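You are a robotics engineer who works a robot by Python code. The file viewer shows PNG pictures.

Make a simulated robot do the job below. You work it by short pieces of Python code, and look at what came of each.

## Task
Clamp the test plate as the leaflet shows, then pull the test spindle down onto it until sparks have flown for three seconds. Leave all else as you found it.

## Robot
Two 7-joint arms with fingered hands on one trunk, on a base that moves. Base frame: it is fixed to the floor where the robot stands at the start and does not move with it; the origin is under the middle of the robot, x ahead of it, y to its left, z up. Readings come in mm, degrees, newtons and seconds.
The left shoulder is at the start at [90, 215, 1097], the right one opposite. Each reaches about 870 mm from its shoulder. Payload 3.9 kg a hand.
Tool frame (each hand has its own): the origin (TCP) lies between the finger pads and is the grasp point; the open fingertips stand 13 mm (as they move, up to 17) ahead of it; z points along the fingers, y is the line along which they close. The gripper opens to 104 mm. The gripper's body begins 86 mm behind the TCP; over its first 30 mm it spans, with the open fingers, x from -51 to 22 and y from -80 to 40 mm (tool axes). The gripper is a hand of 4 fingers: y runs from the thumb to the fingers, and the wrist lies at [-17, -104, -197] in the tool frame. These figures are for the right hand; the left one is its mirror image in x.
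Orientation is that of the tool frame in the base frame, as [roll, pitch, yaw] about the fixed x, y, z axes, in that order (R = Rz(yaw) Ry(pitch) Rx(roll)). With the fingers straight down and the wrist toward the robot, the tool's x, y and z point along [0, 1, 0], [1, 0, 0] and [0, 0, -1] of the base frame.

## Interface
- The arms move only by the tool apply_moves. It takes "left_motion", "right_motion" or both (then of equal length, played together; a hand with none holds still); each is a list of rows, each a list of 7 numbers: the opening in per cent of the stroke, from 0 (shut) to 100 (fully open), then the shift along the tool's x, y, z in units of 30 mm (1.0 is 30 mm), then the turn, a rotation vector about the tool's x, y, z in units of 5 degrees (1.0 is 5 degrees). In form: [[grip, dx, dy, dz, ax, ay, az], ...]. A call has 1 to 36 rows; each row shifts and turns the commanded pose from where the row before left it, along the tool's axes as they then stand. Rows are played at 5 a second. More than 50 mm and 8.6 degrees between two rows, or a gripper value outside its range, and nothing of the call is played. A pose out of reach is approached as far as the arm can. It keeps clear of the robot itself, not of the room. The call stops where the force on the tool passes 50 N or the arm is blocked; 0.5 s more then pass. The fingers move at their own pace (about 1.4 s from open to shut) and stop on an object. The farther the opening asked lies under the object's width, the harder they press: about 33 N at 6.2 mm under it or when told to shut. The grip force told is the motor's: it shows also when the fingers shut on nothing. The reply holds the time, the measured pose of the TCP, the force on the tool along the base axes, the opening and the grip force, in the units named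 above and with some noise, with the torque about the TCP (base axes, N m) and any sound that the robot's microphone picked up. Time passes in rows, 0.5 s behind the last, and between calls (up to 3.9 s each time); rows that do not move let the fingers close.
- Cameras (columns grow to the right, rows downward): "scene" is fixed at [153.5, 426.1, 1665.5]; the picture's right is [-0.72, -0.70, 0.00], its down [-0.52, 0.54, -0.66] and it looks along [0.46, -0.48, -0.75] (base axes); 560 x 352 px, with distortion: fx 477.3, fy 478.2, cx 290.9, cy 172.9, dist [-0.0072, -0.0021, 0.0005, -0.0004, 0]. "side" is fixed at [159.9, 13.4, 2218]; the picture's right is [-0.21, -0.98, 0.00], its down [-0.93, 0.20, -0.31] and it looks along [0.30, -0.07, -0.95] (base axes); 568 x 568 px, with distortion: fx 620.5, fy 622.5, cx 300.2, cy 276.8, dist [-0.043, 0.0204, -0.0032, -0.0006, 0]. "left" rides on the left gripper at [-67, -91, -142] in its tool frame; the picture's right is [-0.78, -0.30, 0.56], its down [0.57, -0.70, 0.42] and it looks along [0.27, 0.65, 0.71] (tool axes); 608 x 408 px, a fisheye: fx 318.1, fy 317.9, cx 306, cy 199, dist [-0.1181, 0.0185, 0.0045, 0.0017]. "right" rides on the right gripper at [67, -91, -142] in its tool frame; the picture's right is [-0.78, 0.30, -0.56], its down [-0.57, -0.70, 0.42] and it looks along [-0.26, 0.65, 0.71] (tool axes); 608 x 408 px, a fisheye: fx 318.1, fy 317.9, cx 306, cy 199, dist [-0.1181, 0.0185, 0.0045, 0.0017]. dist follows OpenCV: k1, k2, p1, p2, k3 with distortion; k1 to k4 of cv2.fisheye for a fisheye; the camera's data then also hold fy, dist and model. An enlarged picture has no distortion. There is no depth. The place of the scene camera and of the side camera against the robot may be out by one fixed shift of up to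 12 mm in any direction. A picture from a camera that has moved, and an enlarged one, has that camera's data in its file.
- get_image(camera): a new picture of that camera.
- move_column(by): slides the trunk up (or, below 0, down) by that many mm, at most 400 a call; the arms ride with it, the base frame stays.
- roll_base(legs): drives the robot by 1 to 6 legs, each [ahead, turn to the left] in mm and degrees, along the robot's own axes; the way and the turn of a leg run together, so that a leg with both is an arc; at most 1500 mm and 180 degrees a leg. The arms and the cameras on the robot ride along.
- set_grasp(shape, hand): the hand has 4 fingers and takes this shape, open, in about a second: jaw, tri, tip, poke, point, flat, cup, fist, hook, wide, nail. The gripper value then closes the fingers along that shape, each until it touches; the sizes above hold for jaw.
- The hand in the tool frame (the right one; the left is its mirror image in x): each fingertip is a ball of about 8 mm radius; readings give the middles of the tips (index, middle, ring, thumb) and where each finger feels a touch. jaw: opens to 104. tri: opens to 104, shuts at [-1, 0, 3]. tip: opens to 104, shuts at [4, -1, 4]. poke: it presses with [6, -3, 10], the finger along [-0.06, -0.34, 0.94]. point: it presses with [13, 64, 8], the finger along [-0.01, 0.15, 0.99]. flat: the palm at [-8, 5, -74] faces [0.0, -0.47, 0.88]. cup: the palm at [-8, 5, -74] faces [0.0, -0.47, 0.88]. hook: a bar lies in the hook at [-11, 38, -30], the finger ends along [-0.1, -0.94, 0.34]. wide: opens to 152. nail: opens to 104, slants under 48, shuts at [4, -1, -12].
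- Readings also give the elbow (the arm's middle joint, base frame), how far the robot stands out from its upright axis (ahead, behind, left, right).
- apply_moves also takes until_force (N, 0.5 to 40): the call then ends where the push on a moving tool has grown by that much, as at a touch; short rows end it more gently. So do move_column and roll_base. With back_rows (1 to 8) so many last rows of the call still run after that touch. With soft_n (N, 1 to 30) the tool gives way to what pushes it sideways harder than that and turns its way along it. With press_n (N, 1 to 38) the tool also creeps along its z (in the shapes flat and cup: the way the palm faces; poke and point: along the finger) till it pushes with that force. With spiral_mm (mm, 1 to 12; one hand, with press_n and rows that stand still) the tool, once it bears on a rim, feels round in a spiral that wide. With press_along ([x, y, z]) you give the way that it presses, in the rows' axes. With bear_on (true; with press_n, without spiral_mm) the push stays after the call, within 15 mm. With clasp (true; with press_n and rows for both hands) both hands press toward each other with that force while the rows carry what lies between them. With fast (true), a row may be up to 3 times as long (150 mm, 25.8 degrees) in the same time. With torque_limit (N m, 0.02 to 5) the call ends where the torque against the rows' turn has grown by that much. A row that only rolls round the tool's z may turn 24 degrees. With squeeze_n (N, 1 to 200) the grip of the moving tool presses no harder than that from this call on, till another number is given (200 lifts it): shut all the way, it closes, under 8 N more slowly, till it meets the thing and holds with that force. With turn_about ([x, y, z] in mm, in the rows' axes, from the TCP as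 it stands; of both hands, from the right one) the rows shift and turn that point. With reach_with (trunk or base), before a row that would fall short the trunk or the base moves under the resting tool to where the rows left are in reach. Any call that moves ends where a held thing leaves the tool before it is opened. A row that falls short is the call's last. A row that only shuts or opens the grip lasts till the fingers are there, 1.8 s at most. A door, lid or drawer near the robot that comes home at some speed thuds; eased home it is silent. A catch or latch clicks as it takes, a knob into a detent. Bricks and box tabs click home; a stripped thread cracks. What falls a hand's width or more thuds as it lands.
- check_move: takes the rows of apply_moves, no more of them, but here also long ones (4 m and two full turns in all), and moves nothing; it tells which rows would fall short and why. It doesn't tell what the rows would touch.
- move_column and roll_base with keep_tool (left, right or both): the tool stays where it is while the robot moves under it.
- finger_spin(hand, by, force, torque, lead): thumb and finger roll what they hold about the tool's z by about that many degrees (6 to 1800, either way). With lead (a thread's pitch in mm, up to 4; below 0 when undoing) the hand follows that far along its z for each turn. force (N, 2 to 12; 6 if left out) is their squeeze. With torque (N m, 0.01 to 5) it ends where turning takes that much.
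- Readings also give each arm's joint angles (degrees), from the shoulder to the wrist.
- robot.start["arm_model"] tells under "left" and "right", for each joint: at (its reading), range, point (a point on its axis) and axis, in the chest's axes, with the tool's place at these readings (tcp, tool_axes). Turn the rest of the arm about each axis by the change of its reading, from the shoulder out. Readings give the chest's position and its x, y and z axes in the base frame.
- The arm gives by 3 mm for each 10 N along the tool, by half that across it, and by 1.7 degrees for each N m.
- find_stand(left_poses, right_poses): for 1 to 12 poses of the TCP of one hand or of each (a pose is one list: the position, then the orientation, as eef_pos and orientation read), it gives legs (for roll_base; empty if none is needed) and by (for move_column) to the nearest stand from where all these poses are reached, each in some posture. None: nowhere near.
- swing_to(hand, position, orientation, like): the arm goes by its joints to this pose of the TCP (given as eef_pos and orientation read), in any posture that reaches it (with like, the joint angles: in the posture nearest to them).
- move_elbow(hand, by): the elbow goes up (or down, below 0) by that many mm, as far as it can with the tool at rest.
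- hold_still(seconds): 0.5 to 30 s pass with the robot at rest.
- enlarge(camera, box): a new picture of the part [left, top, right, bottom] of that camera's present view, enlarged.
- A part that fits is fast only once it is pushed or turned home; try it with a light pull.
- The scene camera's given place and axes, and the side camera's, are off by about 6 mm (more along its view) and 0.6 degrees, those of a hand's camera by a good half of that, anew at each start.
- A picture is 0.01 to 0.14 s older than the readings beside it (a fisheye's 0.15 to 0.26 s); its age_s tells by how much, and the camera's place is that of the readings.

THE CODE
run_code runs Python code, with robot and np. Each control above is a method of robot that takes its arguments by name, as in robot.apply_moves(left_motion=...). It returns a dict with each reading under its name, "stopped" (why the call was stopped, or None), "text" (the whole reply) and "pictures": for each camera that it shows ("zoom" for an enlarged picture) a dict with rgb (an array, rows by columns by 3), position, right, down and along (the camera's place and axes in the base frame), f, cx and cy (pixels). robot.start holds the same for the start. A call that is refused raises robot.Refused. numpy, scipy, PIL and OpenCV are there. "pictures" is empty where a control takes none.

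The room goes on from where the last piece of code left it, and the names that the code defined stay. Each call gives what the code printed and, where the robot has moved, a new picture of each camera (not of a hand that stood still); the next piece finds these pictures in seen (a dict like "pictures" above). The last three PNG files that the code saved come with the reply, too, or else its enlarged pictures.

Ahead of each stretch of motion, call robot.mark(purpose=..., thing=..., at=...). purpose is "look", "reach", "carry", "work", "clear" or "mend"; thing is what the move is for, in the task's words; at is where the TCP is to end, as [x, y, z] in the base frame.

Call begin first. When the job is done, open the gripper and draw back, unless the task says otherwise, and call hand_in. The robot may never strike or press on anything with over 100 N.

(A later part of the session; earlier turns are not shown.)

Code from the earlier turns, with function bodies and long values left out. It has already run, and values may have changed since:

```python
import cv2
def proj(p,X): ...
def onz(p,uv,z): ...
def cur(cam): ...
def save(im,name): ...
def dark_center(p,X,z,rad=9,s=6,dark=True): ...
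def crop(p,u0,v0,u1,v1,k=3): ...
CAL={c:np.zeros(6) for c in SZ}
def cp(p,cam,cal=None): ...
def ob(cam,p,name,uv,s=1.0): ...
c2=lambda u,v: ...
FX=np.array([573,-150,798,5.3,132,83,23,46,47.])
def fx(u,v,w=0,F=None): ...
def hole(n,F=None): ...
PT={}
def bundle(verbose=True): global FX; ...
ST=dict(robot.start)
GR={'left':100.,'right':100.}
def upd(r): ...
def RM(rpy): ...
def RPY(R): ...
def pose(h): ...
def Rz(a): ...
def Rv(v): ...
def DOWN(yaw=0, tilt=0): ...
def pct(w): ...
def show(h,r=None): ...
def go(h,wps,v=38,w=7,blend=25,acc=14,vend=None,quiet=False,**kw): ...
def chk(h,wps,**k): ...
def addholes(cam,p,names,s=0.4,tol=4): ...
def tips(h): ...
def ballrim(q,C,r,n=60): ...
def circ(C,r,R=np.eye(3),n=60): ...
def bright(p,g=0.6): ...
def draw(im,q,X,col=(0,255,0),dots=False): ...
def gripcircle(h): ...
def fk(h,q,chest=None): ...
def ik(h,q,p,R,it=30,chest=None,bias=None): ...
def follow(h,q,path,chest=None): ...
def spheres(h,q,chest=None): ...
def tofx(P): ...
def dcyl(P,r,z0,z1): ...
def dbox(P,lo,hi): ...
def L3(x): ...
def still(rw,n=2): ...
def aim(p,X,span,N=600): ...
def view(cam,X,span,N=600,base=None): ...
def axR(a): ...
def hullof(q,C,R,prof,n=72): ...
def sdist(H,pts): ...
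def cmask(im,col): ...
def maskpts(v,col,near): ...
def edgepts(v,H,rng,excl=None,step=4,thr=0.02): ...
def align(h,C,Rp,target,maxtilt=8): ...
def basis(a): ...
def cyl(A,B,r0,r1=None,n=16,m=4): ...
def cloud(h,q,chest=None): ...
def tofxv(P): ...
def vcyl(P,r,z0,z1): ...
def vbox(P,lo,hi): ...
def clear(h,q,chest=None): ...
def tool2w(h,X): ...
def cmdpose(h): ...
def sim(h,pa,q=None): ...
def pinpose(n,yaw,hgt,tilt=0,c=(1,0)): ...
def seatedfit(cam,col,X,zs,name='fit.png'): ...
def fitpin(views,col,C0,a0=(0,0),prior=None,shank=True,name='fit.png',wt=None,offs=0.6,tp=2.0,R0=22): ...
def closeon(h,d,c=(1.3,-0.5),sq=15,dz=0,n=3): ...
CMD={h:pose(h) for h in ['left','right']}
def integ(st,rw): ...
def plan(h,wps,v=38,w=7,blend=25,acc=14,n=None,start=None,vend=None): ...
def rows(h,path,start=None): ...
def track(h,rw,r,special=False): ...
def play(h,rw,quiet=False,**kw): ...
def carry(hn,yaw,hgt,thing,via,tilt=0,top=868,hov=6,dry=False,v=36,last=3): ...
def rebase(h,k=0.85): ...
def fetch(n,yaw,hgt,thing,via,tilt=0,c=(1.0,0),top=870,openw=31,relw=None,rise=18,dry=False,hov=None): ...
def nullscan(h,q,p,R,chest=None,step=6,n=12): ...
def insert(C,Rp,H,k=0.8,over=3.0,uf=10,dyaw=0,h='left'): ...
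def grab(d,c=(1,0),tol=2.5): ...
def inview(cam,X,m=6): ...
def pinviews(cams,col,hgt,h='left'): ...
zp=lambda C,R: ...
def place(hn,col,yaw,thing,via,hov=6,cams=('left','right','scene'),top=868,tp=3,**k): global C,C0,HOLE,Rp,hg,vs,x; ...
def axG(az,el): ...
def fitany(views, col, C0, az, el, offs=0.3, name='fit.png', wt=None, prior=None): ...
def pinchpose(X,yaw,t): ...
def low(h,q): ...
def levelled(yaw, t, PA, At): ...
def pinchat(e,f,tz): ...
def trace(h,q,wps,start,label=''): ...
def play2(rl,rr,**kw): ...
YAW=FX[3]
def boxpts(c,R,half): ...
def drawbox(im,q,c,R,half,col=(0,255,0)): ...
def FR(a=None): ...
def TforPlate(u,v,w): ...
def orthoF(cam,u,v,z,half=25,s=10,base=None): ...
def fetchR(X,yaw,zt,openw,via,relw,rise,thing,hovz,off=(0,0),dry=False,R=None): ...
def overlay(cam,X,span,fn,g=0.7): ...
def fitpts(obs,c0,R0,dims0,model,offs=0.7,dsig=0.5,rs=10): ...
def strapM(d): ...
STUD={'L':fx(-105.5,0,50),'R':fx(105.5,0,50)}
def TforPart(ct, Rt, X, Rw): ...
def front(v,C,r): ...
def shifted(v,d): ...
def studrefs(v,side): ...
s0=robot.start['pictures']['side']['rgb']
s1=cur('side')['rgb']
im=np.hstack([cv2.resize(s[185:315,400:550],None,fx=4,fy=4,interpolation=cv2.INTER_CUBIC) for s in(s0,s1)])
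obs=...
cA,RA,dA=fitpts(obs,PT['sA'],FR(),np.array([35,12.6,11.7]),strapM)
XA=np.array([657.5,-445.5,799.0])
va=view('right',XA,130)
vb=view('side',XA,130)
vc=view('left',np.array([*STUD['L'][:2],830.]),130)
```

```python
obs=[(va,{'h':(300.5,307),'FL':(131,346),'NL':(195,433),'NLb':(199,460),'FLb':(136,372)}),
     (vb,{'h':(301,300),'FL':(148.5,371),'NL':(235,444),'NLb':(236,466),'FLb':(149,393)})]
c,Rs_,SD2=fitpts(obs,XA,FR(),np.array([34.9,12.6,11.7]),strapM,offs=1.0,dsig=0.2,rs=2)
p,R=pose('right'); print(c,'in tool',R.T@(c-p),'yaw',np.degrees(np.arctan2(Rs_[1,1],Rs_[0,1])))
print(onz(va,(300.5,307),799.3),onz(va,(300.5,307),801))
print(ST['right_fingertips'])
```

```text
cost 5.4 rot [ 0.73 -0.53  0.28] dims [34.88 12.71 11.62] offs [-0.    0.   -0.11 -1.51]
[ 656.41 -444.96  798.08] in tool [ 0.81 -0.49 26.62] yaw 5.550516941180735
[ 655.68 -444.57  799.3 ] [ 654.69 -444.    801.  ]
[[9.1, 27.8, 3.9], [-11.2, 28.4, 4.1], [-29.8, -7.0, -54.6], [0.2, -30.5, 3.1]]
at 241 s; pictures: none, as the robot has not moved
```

```python
h='right'
rebase(h); p,R=pose(h)
R2=DOWN(5.3); T=p+R@np.array([2.0,-0.4,0]); T[2]=p[2]-24.4
robot.mark(purpose='reach',thing='clamp strap',at=L3(T))
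g=GR[h]
r=go(h,[([T[0],T[1],T[2]+14],R2,g),(T,R2,g)],v=6,acc=4,blend=5,until_force=5)
if r['stopped'] is None:
    r=play(h,[[0,0,0,0,0,0,0]],squeeze_n=16)
va=view('right',XA,130); save(va['rgb'],'a.png')
```

```text
right t 242.7 pos [ 656.8 -443.   800.5] rpy [-179.8   -0.1   95.4] F [0.2 0.3 1.6] w 39.6 gf 0.1 | stop None
    right_fingertips: [[9.1, 27.8, 3.9], [-11.2, 28.4, 4.1], [-29.8, -7.0, -54.6], [0.2, -30.5, 3.1]]
    right_touch: [[13.5, 29.0, 13.4], [-12.8, 26.9, 12.7], -, -]
    right joints allow a turn about the tool's z of: [130.0, -60.0]
    meas-cmd [0.31 0.44 0.14]
right t 243.6 pos [ 657.2 -442.5  800.6] rpy [-179.8   -0.1   95.4] F [ 0.3 -0.4  1.3] w 22.1 gf 2.8 | stop None
    left_mean force: [-0.14, -0.38, -0.06]
    right_mean force: [0.4, -0.1, 1.41]
    right_fingertips: [[7.6, 18.9, 4.0], [-10.5, 19.2, 4.5], [-29.8, -7.0, -54.6], [0.4, -21.2, 2.7]]
    right_touch: [[11.3, 17.3, 11.0], [-11.0, 12.6, 3.9], -, [-0.5, -13.6, 2.6]]
    right joints allow a turn about the tool's z of: [130.0, -60.0]
    meas-cmd [0.5  0.66 0.17]
at 244 s; pictures: scene, right, side, a.png
```

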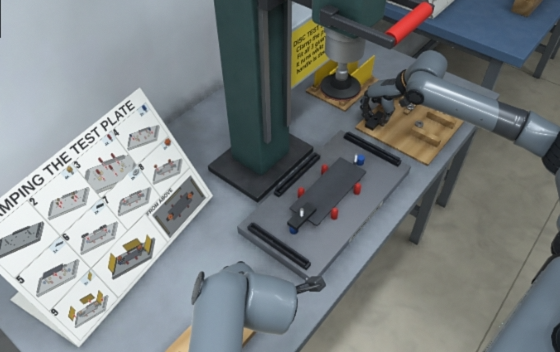

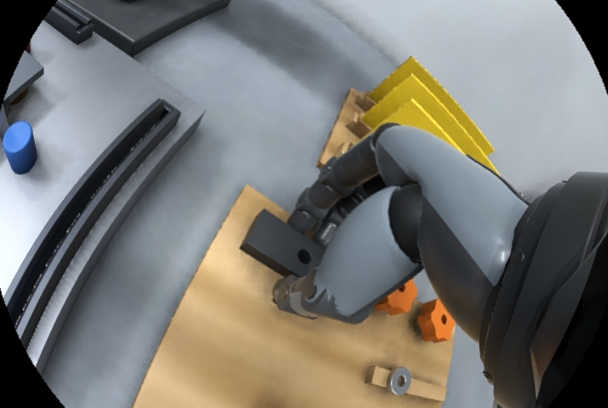

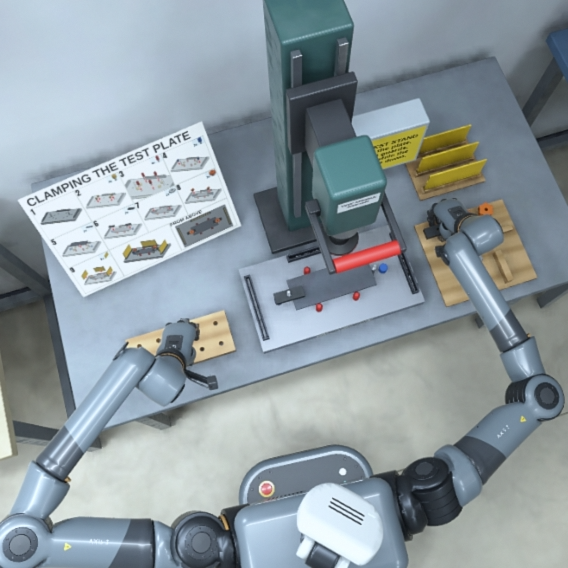

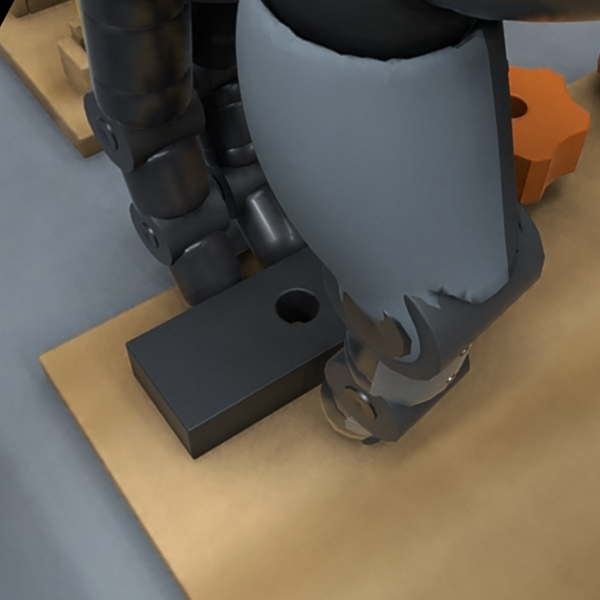

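```python
r=robot.get_image(camera='right'); print(r['text'][:900])
```

```text
taken
at 244 s; pictures: none, as the robot has not moved
```

```python
h='right'
p,R=CMD[h]
SR=np.array([*STUD['R'][:2],FX[2]+50])
robot.mark(purpose='carry',thing='clamp strap',at=L3(SR+[0,0,18]))
rw=[[0,0,0,0,0,0,0]]+rows(h,[(p+[0,0,z],R,0) for z in(3,8,15,22)])
r=play(h,rw)
va=view('right',pose(h)[0],110); save(va['rgb'],'a.png')
```

```text
right t 245.0 pos [ 655.7 -443.3  823.2] rpy [-179.7   -0.1   95.4] F [-0.4 -0.4 -2.6] w 20.3 gf 15.9 | stop None
    right_fingertips: [[8.5, 16.8, 3.9], [-11.7, 17.6, 3.2], [-29.8, -5.3, -63.4], [-1.6, -18.7, 1.5]]
    right_touch: [[8.1, 12.0, 3.6], [-9.9, 13.2, 3.4], -, [-1.3, -14.4, 2.5]]
    right joints allow a turn about the tool's z of: [130.0, -60.0]
    meas-cmd [-1.   -0.14  0.77]
at 245 s; pictures: scene, right, side, a.png
```

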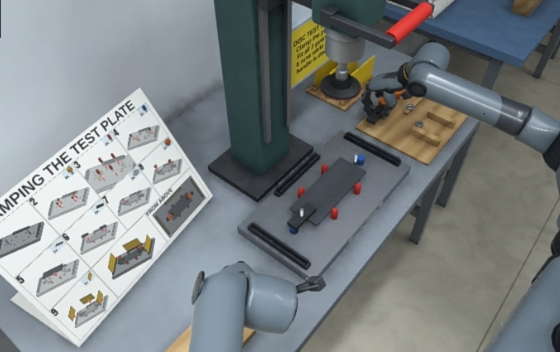

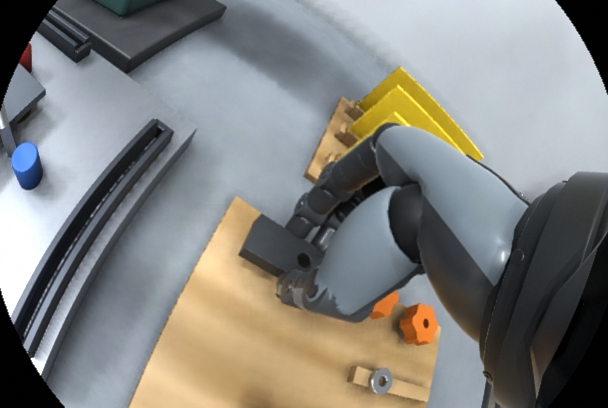

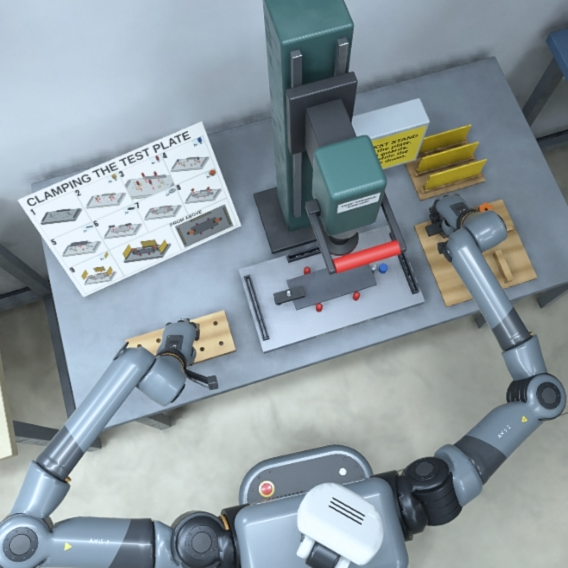

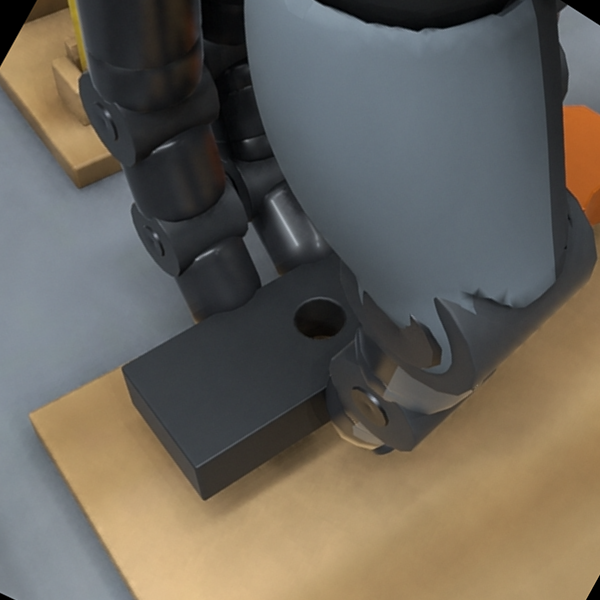

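```python
p,R=pose('right')
vb=view('side',p,110); vc=view('scene',p,110); save(bright(vb,0.7),'b.png'); save(bright(vc,0.7),'c.png')
```

```text
at 245 s; pictures: b.png, c.png
```

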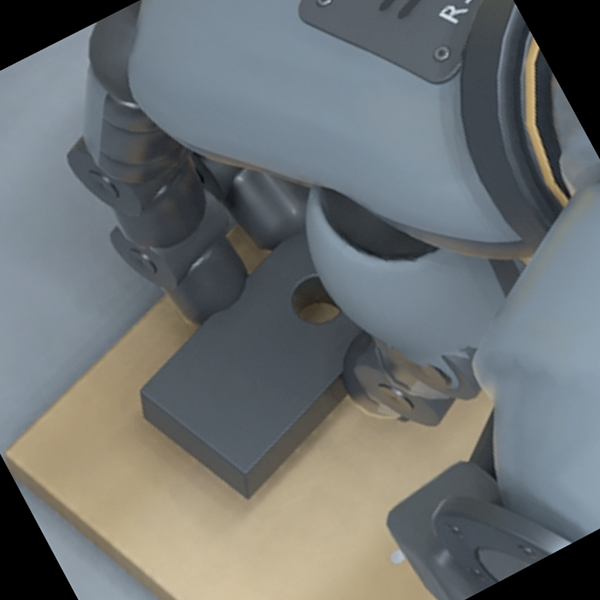

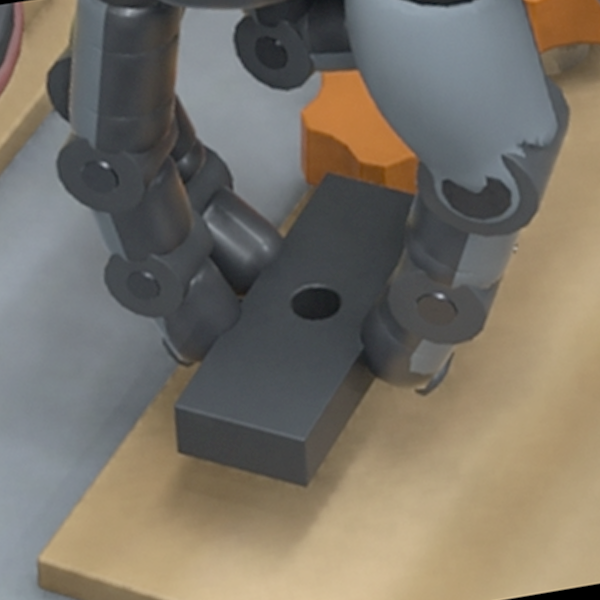

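```python
obs=[(va,{'h':(320,318),'FL':(122,368),'NL':(197,469),'NLb':(204,499),'FLb':(128,398)}),
     (vb,{'h':(317,300),'FL':(141,391),'NL':(246,472),'NLb':(247,499),'FLb':(142,417)}),
     (vc,{'h':(315.5,302),'FL':(175,405),'NL':(305,440),'NLb':(305,486),'FLb':(178,451),'FR':(328,173)})]
c,Rs_,SD2=fitpts(obs,p+[0,0,-1.5],FR(),np.array([34.9,12.6,11.7]),strapM,offs=1.0,dsig=0.2,rs=5)
ct=R.T@(c-p); Rt=R.T@Rs_; print('in tool',ct)
h='right'
T,R2=TforPart(ct,Rt,SR+[0,0,11.7+5.5],FR()); print(T,RPY(R2))
rebase(h); p0,R0=CMD[h]
wps=[(p0+[-4,8,40],R0,0),(fx(170,12,886-FX[2]),R2,0),(T+[0,0,10],R2,0),(T,R2,0)]
pa=plan(h,wps,v=28,acc=7,blend=[20,25,8],vend=3); print(len(pa),sim(h,pa))
for q in pa: print(tofx(q[0]))
```

```text
cost 17.5 rot [-1.47 -0.15  1.86] dims [34.93 12.67 11.46] offs [ 0.    0.   -0.8  -2.27 -1.18 -1.47]
in tool [-2.03 -3.59  3.04]
[ 583.02 -254.04  874.87] [-179.66   -1.57   93.54]
12 ('clear', (74, 'cam', 'disc'), 'ikerr', np.float64(0.0), 'q', array([ 41.,  77., -30., 122.,  63., -75.,  49.]))
[297.25  58.2  830.51]
[294.3   57.04 844.63]
[285.41  53.75 860.44]
[263.08  45.65 868.29]
[237.39  36.36 873.18]
[211.69  27.07 878.07]
[185.96  17.91 882.84]
[159.47  11.14 885.42]
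[133.31   7.39 885.38]
[113.3    4.88 885.04]
[104.27   3.75 880.69]
[103.67   3.67 874.87]
at 245 s; pictures: none, as the robot has not moved
```

```python
va2=view('right',p,110); 
im=bright(va2,0.7)
tp=np.array(ST['right_fingertips'],float)
for t in tp[[0,1,3]]:
    X=p+R@t; uv=proj(va2,ballrim(va2,X,8,24)); cv2.polylines(im,[uv.astype(np.int32)],True,(0,255,0),1)
for k,q in strapM(SD2).items():
    uv=proj(va2,[c+Rs_@np.array(q,float)])[0]; cv2.circle(im,tuple(uv.astype(int)),3,(255,0,0),1)
save(im,'a.png'); print(va['position'],va2['position'],R.T@(va2['position']-p))
```

```text
[ 553.73 -387.41  968.5 ] [ 553.73 -387.41  968.5 ] [  65.49  -97.01 -144.68]
at 245 s; pictures: a.png
```

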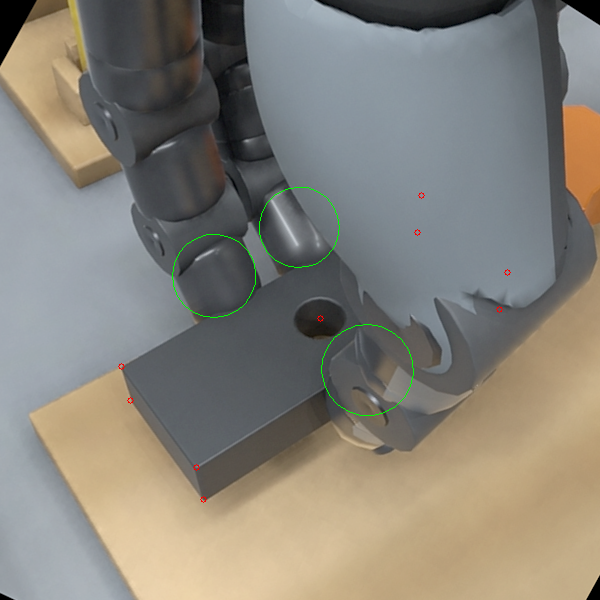

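```python
print(CAL)
q=cur('right'); print(R.T@(np.array(q['position'])-p), [R.T@np.array(q[k]) for k in('right','down','along')])
q=seen['right']; print(R.T@(np.array(q['position'])-p), [R.T@np.array(q[k]) for k in('right','down','along')])
print({k:v for k,v in q.items() if k!='rgb'})
print(p,RPY(R),ST['right_eef_pos'],ST['right_orientation'])
```

```text
{'scene': array([ 4.31,  1.84, -1.72,  0.47,  0.52, -0.17]), 'side': array([ 2.6 ,  4.09, -8.57, -0.08, -0.06,  0.18]), 'left': array([-0.29, -2.91, -1.46,  0.21,  0.2 , -0.15]), 'right': array([ 1.9 ,  4.26, -6.47,  0.11, -0.3 ,  0.54])}
[  67.68  -90.39 -140.81] [array([-0.78,  0.29, -0.56]), array([-0.57, -0.7 ,  0.43]), array([-0.27,  0.65,  0.71])]
[  67.68  -90.39 -140.81] [array([-0.78,  0.29, -0.56]), array([-0.57, -0.7 ,  0.43]), array([-0.27,  0.65,  0.71])]
{'position': array([ 560.1, -384.6,  964.6]), 'right': array([ 0.37, -0.75,  0.55]), 'down': array([-0.65, -0.63, -0.42]), 'along': array([ 0.67, -0.2 , -0.72]), 'f': 318.1, 'cx': 306.0, 'cy': 199.0, 'fy': 317.9, 'dist': array([-0.12,  0.02,  0.  ,  0.  ]), 'model': 'fisheye', 'age_s': 0.235}
[ 655.7 -443.3  823.2] [-179.7   -0.1   95.4] [655.7, -443.3, 823.2] [-179.7, -0.1, 95.4]
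at 245 s; pictures: none, as the robot has not moved
```

```python
robot.mark(purpose='carry',thing='clamp strap',at=L3(T))
r=play(h,still(rows(h,pa),2))
S=SR+[0,0,2]
va=view('right',S,100); vb=view('left',S,100); vc=view('scene',S,100)
save(bright(va,0.7),'a.png'); save(bright(vb,0.7),'b.png'); save(bright(vc,0.7),'c.png')
for v in(va,vb,vc): print(studrefs(v,'R'), proj(v,[SR]))
```

```text
right t 247.9 pos [ 584.9 -254.4  873.1] rpy [-179.8   -1.6   93.7] F [-0.2 -0.1 -2. ] w 20.3 gf 16.0 | stop None
    left_mean force: [-0.29, -0.24, 0.09]
    right_mean force: [0.37, 0.05, -1.76]
    right_fingertips: [[8.5, 16.8, 3.9], [-11.1, 17.3, 2.9], [-30.7, -4.7, -64.2], [0.0, -19.8, 3.4]]
    right_touch: [[7.8, 11.6, 4.2], [-10.7, 12.0, 2.4], -, [-0.2, -13.9, 3.1]]
    right joints allow a turn about the tool's z of: [160.0, -200.0]
    meas-cmd [ 1.32 -0.25 -1.24]
Traceback (most recent call last):
  File "code137", line 4, in <module>
    va=view('right',S,100); vb=view('left',S,100); vc=view('scene',S,100)
                               ~~~~^^^^^^^^^^^^^^
  File "code31", line 15, in view
    z=zoom(cam,box); v=aim(cp(z,cam),X,span,N); v['src']=z
  File "code1", line 5, in zoom
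    r=robot.enlarge(camera=cam,box=box)
Refused: -6 is not a number from 0 to 408
at 248 s; pictures: scene, right, side, 618_zoom.png
```

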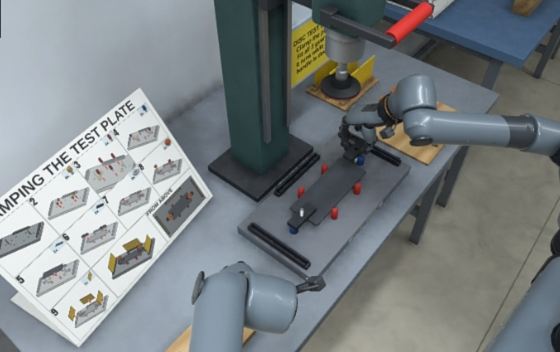

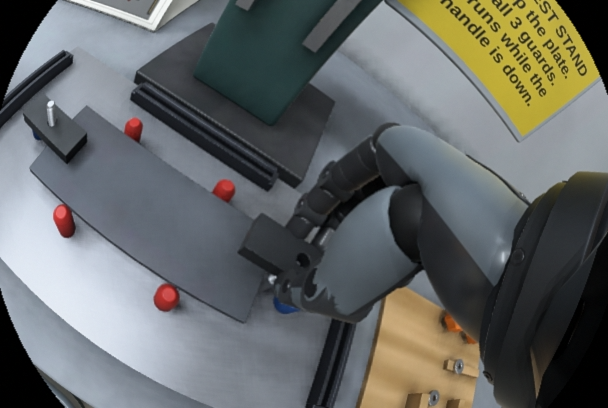

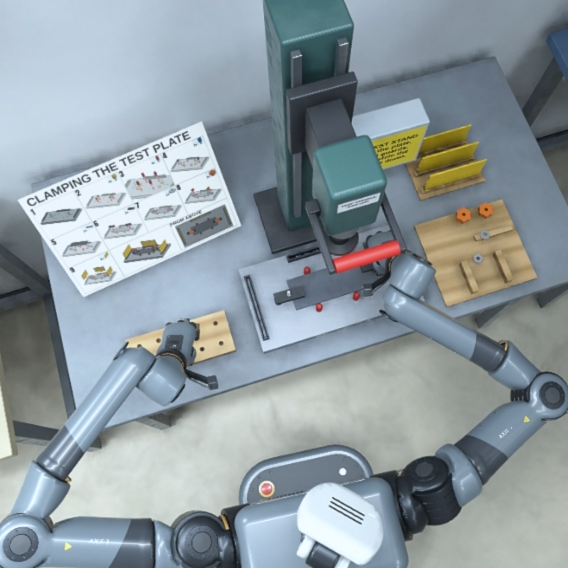

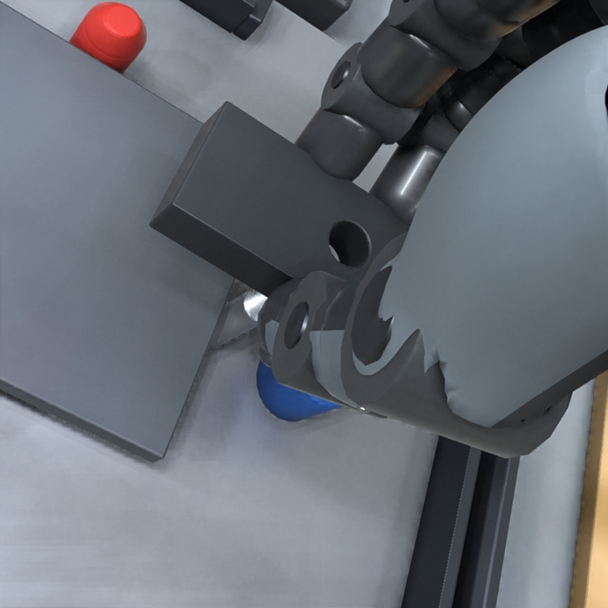

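```python
va=view('right',S,100); vb=view('side',S,100); vc=view('scene',S,100)
save(bright(va,0.7),'a.png'); save(bright(vb,0.7),'b.png'); save(bright(vc,0.7),'c.png')
for v in(va,vb,vc): print(studrefs(v,'R'), proj(v,[SR]))
```

```text
{'base': array([300.  , 461.39]), 'band': array([300.  , 389.94])} [[300.   306.67]]
{'base': array([300.  , 425.71]), 'band': array([300.  , 369.21])} [[300.   304.14]]
{'base': array([300.  , 529.92]), 'band': array([300.  , 413.67])} [[300.   308.46]]
at 248 s; pictures: a.png, b.png, c.png
```

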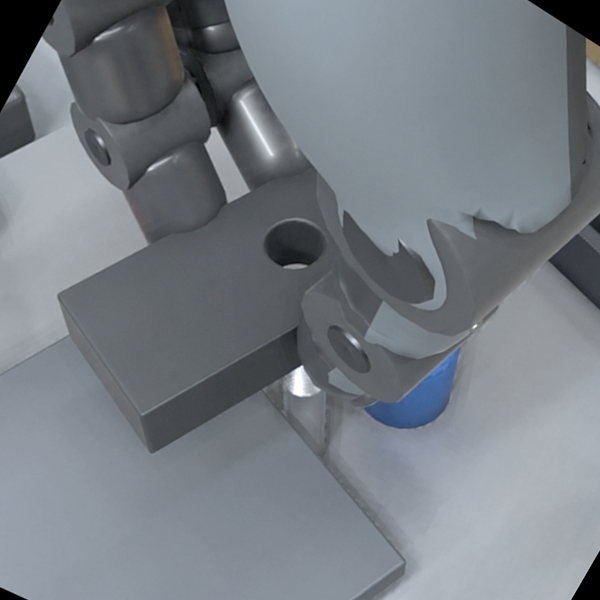

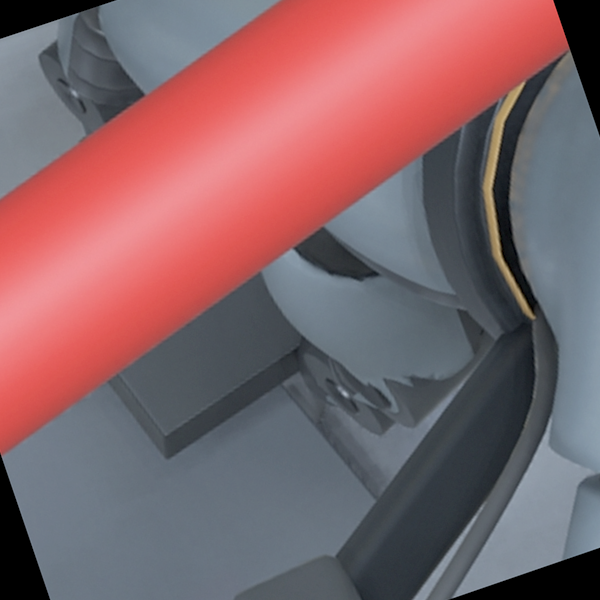

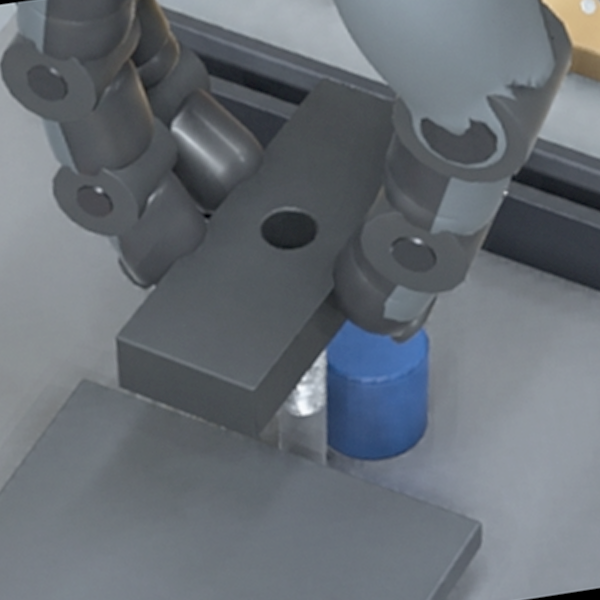

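```python
def crop(v,box,k=5,gam=0.8):
    im=bright(v,gam)[box[1]:box[3],box[0]:box[2]]; im=cv2.resize(im,None,fx=k,fy=k,interpolation=cv2.INTER_CUBIC)
    im=np.clip((im.astype(float)-np.percentile(im,1))/(np.percentile(im,99)-np.percentile(im,1))*255,0,255).astype(np.uint8).copy()
    for x in range(box[0],box[2]):
        if x%10==0: cv2.line(im,(int((x-box[0]+.5)*k),0),(int((x-box[0]+.5)*k),8),(255,0,0),1)
        if x%20==0: cv2.putText(im,str(x),(int((x-box[0]+.5)*k)-12,20),0,0.4,(255,0,0),1)
    for y in range(box[1],box[3]):
        if y%10==0: cv2.line(im,(0,int((y-box[1]+.5)*k)),(8,int((y-box[1]+.5)*k)),(255,0,0),1)
        if y%20==0: cv2.putText(im,str(y),(10,int((y-box[1]+.5)*k)+4),0,0.4,(255,0,0),1)
    return im
save(np.hstack([crop(va,(250,350,360,480)),crop(vc,(250,350,360,480))]),'a.png')
```

```text
at 248 s; pictures: a.png
```

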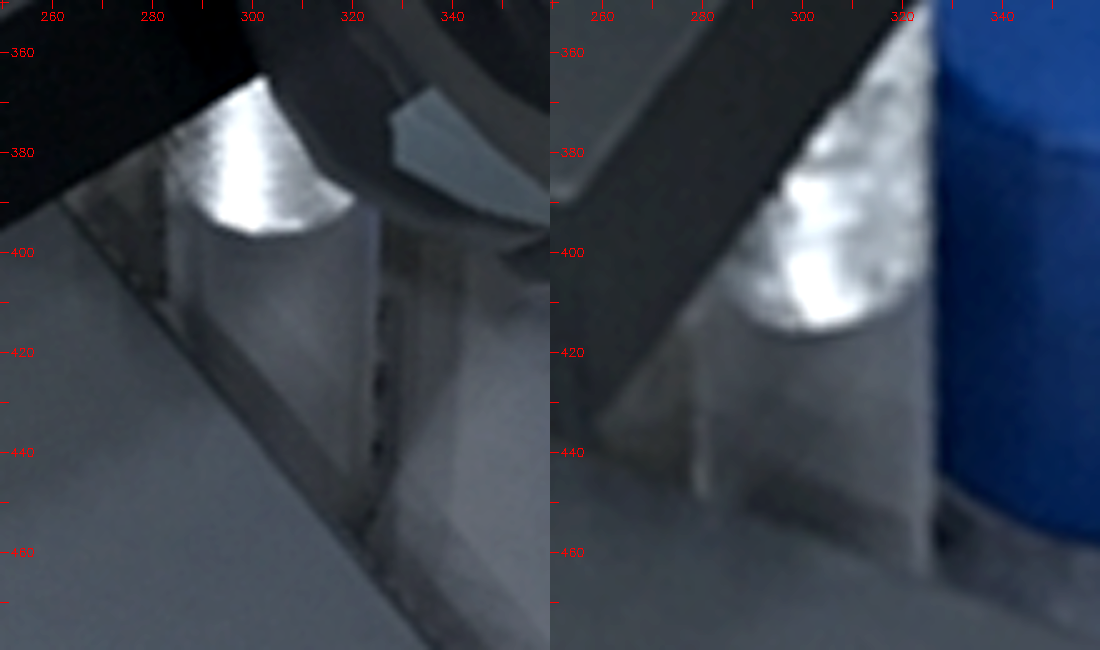

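```python
obs=[(shifted(va,(4.0,6.3)),{'h':(294.5,243),'FL':(58,295),'NL':(140,416),'NLb':(152,453),'FLb':(69,333)}),
     (shifted(vc,(2.5,2.0)),{'h':(289,229),'FL':(117,338),'NL':(255,388),'NLb':(255,438),'FLb':(119,388),'FR':(323,79)})]
p,R=pose('right')
c,Rs_,SD2=fitpts(obs,p+R@ct,FR(),np.array([34.9,12.65,11.7]),strapM,offs=0.2,dsig=0.2,rs=5)
print('hole bottom - stud top',FR().T@(c-Rs_[:,2]*11.7-SR),'in tool',R.T@(c-p))
for v,d in obs: print([FR().T@(onz(v,d['h'],z)-SR) for z in (SR[2]+15,SR[2]+17)])
```

```text
cost 12.4 rot [-0.15  1.01 -1.59] dims [34.95 12.75 11.55] offs [ 0.    0.   -0.4  -0.34]
hole bottom - stud top [-0.69  1.41  6.49] in tool [-0.72 -3.88  0.3 ]
[array([ 0.77,  3.62, 15.  ]), array([-0.11,  2.38, 17.  ])]
[array([ 2.66,  3.87, 15.  ]), array([ 0.85,  2.94, 17.  ])]
at 248 s; pictures: none, as the robot has not moved
```

```python
h='right'
rebase(h)
p,R=CMD[h]; F=FR()
d=F@np.array([0.4,-1.8,0]); R=Rz(1.0)@R
robot.mark(purpose='carry',thing='clamp strap',at=L3(p+d+[0,0,-35]))
pa=[(p+d+[0,0,-z],R,0) for z in(1.5,4,7,11,16,21,26,30,32.5,34,35)]
r=play(h,still(rows(h,pa),2),until_force=5)
S=np.array([*STUD['R'][:2],835.])
va=view('right',S,100); vc=view('scene',S,100)
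save(bright(va,0.7),'a.png'); save(bright(vc,0.7),'c.png')
```

```text
right t 250.7 pos [ 581.8 -253.9  839.7] rpy [-179.7   -1.6   94.7] F [ 1.3  0.3 -0.9] w 19.9 gf 16.2 | stop None
    left_mean force: [-0.22, 0.13, -0.2]
    right_mean force: [0.14, -0.11, -1.24]
    right_fingertips: [[8.5, 16.8, 3.9], [-10.4, 18.0, 4.0], [-30.7, -4.7, -64.2], [-0.2, -19.9, 1.7]]
    right_touch: [[8.0, 12.1, 3.9], [-10.6, 11.6, 4.7], -, [0.2, -13.7, 2.8]]
    right joints allow a turn about the tool's z of: [130.0, -200.0]
    meas-cmd [-0.8   0.72  0.99]
at 251 s; pictures: scene, right, side, a.png, c.png
```

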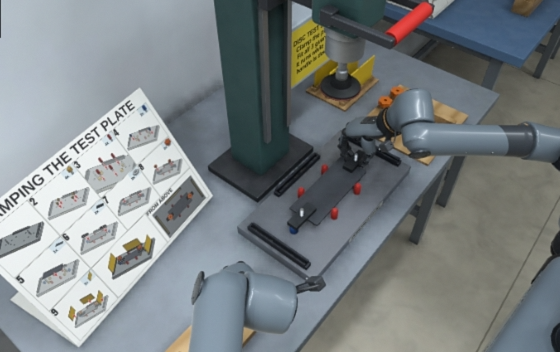

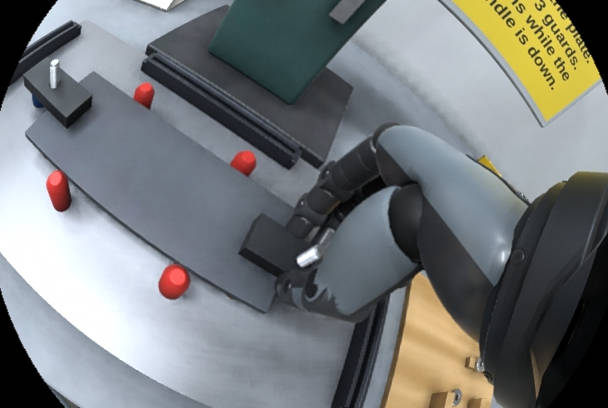

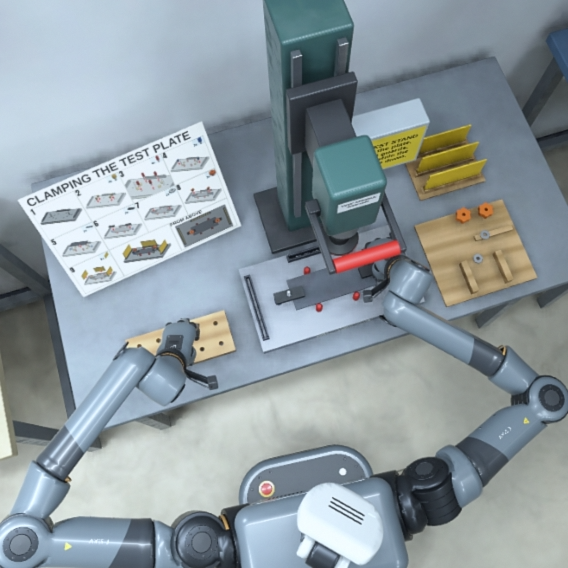

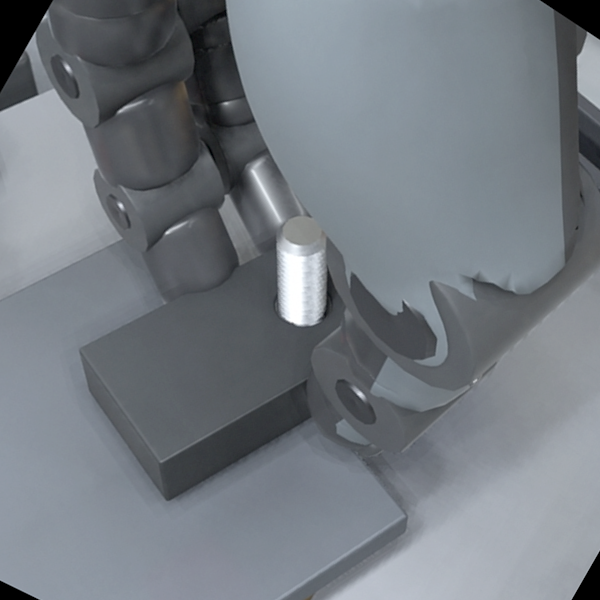

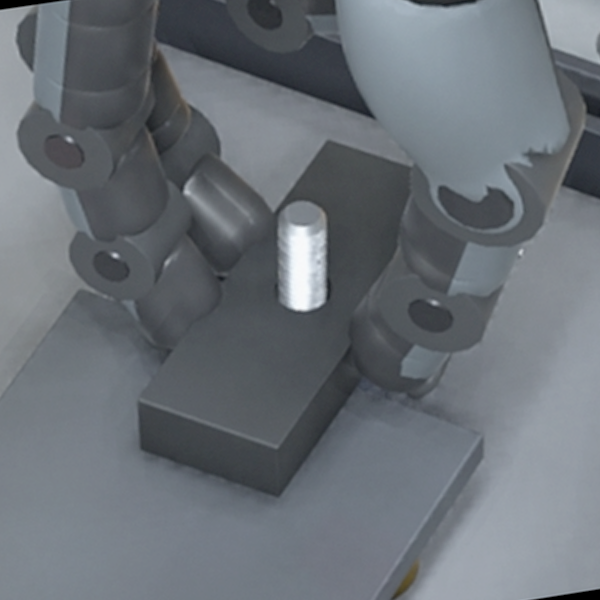

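```python
XW=np.array([617,-555,799.4]); XB=fx(380,-40,791.5-FX[2]); print(XB,tofx(XW))
ims=[orthoF('side',*tofx(XW)[:2],799.4,25,10),orthoF('side',*tofx(XB)[:2],791.6,25,10)]
save(np.hstack(ims),'a.png')
ims=[orthoF('side',*tofx(PT['kA'])[:2],813.2,25,10),orthoF('side',*tofx(PT['kB'])[:2],813.2,25,10)]
save(np.hstack(ims),'b.png')
v=view('right',np.array([640,-540,800.]),160); save(bright(v,0.7),'c.png')
```

```text
[ 564.93 -533.22  791.5 ] [406.48   9.84 799.4 ]
at 251 s; pictures: a.png, b.png, c.png
```

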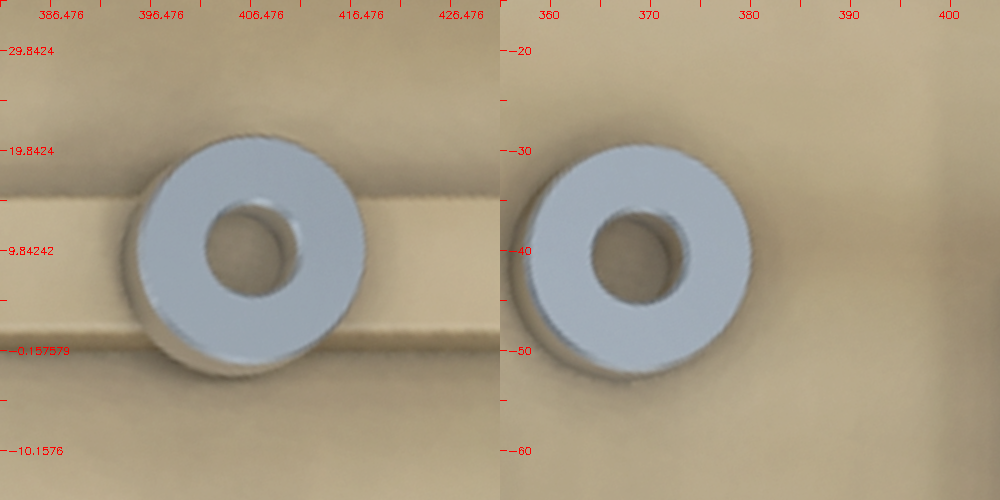

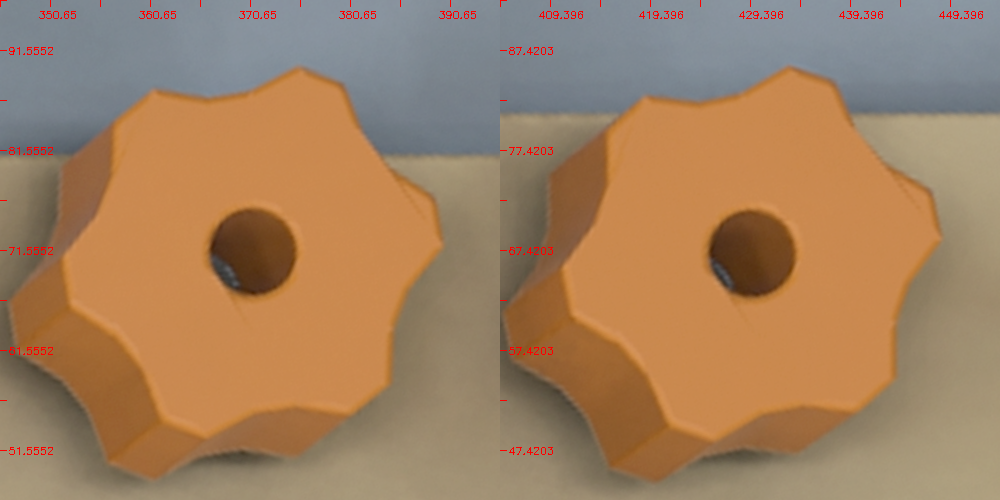

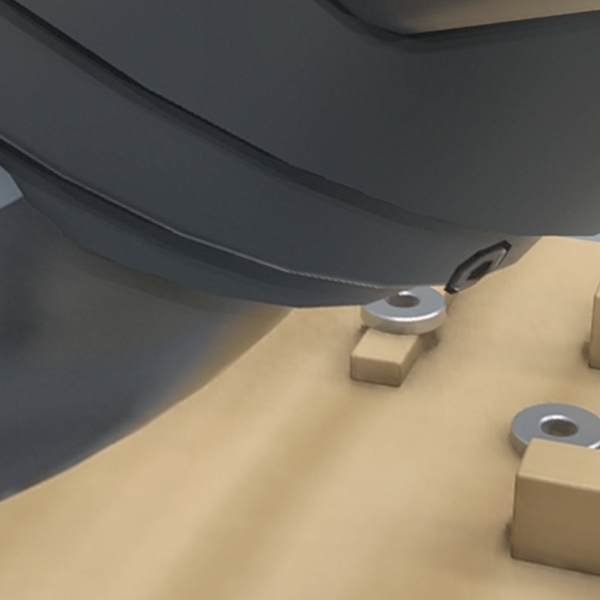

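```python
WA=fx(406.6,9.8,799.4-FX[2]); WB=fx(369.0,-40.5,791.6-FX[2])
KA=fx(370.9,71.5,813.2-FX[2]); KB=fx(429.6,67.2,813.2-FX[2])
rebase('right')
T,R=fetchR(WA,YAW+13,802,29,[(150,0,880,0.15),(330,8,866,0.85)],33,33,'washer',826,off=(-0.4,-1.2))
va=view('right',WA,110); vb=view('scene',WA+[10,0,8],130); vc=view('side',np.array([*STUD['R'][:2],830.]),130)
save(bright(va,0.7),'a.png'); save(bright(vb,0.7),'b.png'); save(bright(vc,0.7),'c.png')
```

```text
14 ('clear', (87, 'cam', 'disc'), 'ikerr', np.float64(0.0), 'q', array([ 36.,  79., -22.,  71.,  94., -66., -24.]))
right t 255.1 pos [ 617.5 -554.2  826.5] rpy [-179.9   -0.1  108.2] F [-0.3  1.   1.2] w 28.9 gf 0.0 | stop None
    left_mean force: [-0.05, -0.32, -0.17]
    right_mean force: [0.07, 0.1, 0.12]
    right_fingertips: [[9.6, 23.4, 3.9], [-10.2, 22.2, 4.0], [-30.2, -6.1, -53.5], [0.1, -23.8, 3.2]]
    right joints allow a turn about the tool's z of: [150.0, -30.0]
    meas-cmd [-0.34  0.12  0.35]
at 255 s; pictures: scene, right, side, a.png, b.png, c.png
```

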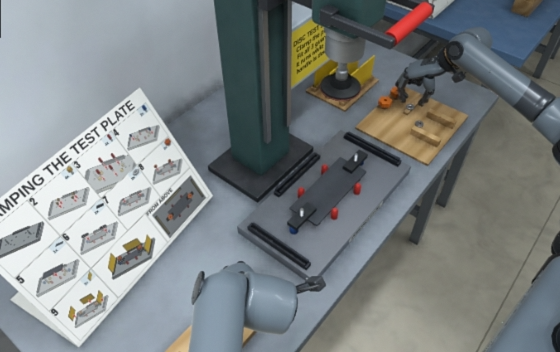

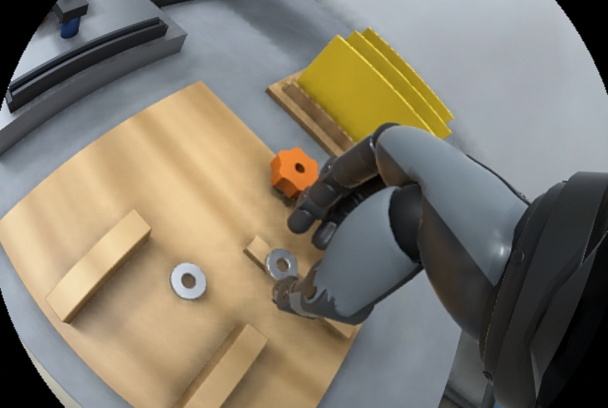

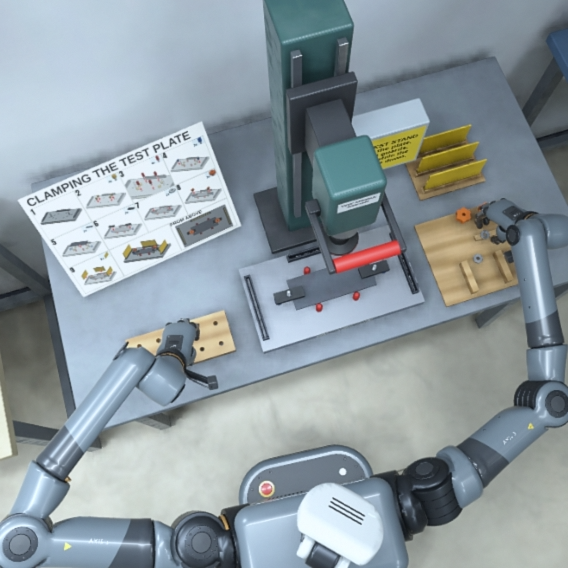

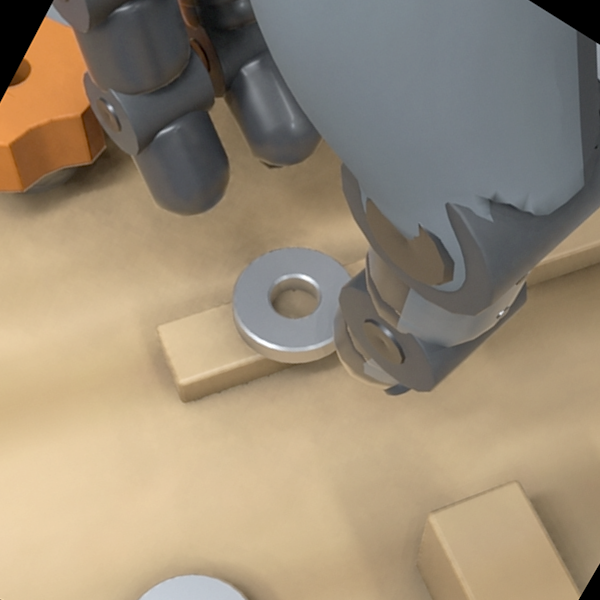

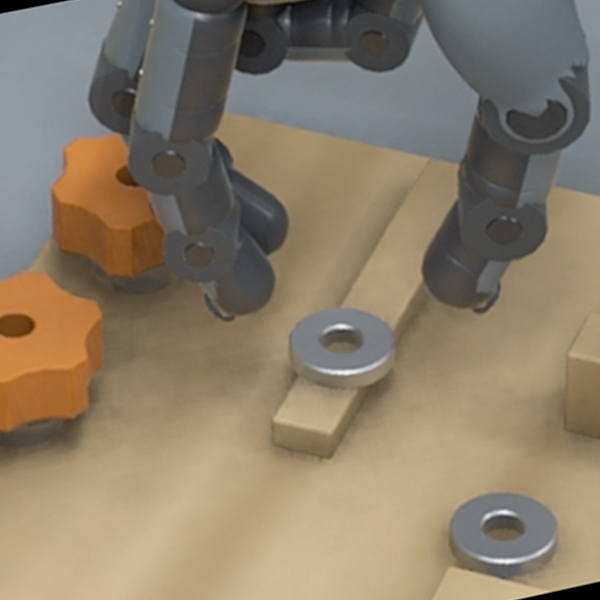

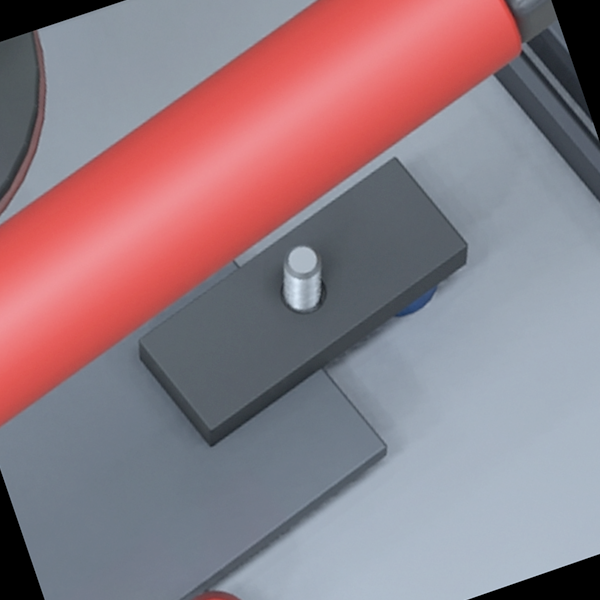

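```python
p,R=pose('right')
X=onz(va,(295,297),799.4); print(X,WA,'tool',R.T@(X-p),'true',R.T@(X-p)+[-1,2.5,-1])
Xs=onz(vb,(342,339),799.4); print('scene',Xs)
XB2=onz(vb,(503,525),791.6); print(XB2,WB)
im=bright(va,0.7); im2=bright(vb,0.7)
for v,i in((va,im),(vb,im2)):
    for t in np.array(ST['right_fingertips'])[[0,1,3]]:
        for o,col in(((0,0,0),(0,255,0)),((1,-2.5,1),(255,0,0))):
            Xb=p+R@(t+o); uv=proj(v,ballrim(v,Xb,8,24)); cv2.polylines(i,[uv.astype(np.int32)],True,col,1)
save(np.hstack([im,im2]),'a.png')
```

```text
[ 617.86 -554.43  799.4 ] [ 616.97 -555.13  799.4 ] tool [-0.38  0.32 27.1 ] true [-1.38  2.82 26.1 ]
scene [ 617.23 -555.96  799.4 ]
[ 563.53 -522.91  791.6 ] [ 563.43 -522.31  791.6 ]
at 255 s; pictures: a.png
```

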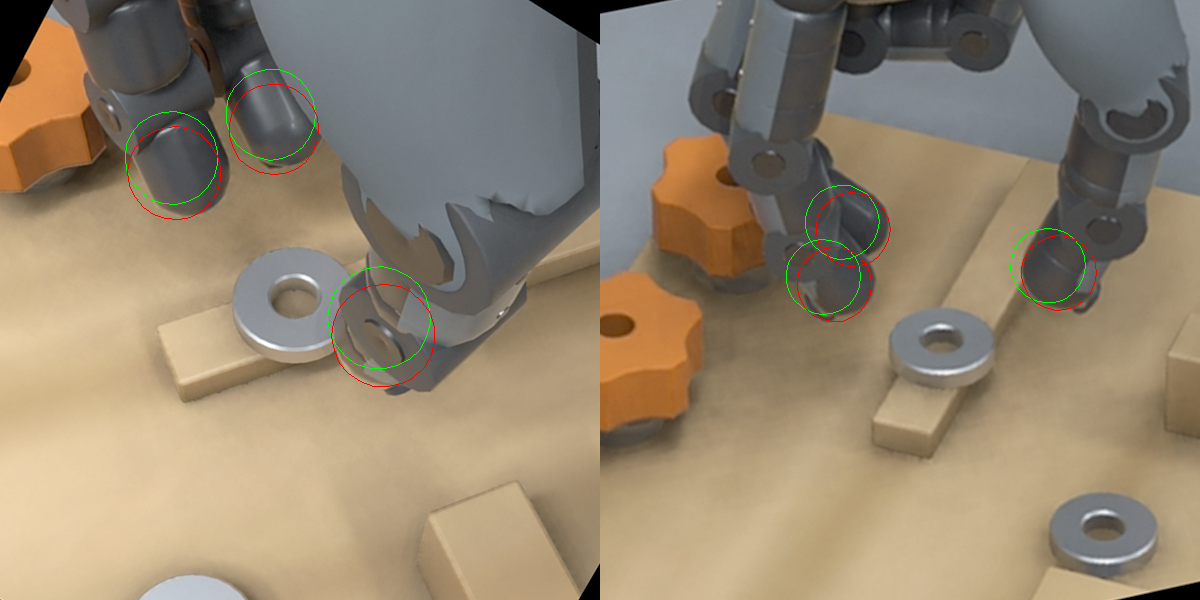

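```python
h='right'
rebase(h); p,R=pose(h); R2=CMD[h][1]
T=p+R@np.array([-0.6,1.5,0]); T[2]=p[2]-23.9
robot.mark(purpose='reach',thing='washer',at=L3(T))
g=GR[h]
r=go(h,[([T[0],T[1],T[2]+14],R2,g),(T,R2,g)],v=6,acc=4,blend=5,until_force=3)
va=view('right',WA,90); vb=view('scene',WA+[10,0,8],110)
save(bright(va,0.7),'a.png'); save(bright(vb,0.7),'b.png')
```

```text
right t 256.5 pos [ 619.9 -554.1  801.9] rpy [-179.9   -0.1  108.2] F [-0.1 -0.6 -0.2] w 28.9 gf 0.1 | stop None
    right_fingertips: [[9.6, 23.4, 3.9], [-10.2, 22.2, 4.0], [-30.2, -6.1, -53.5], [0.1, -23.8, 3.2]]
    right joints allow a turn about the tool's z of: [150.0, -30.0]
    meas-cmd [ 0.55  0.14 -0.49]
at 257 s; pictures: scene, right, side, a.png, b.png
```

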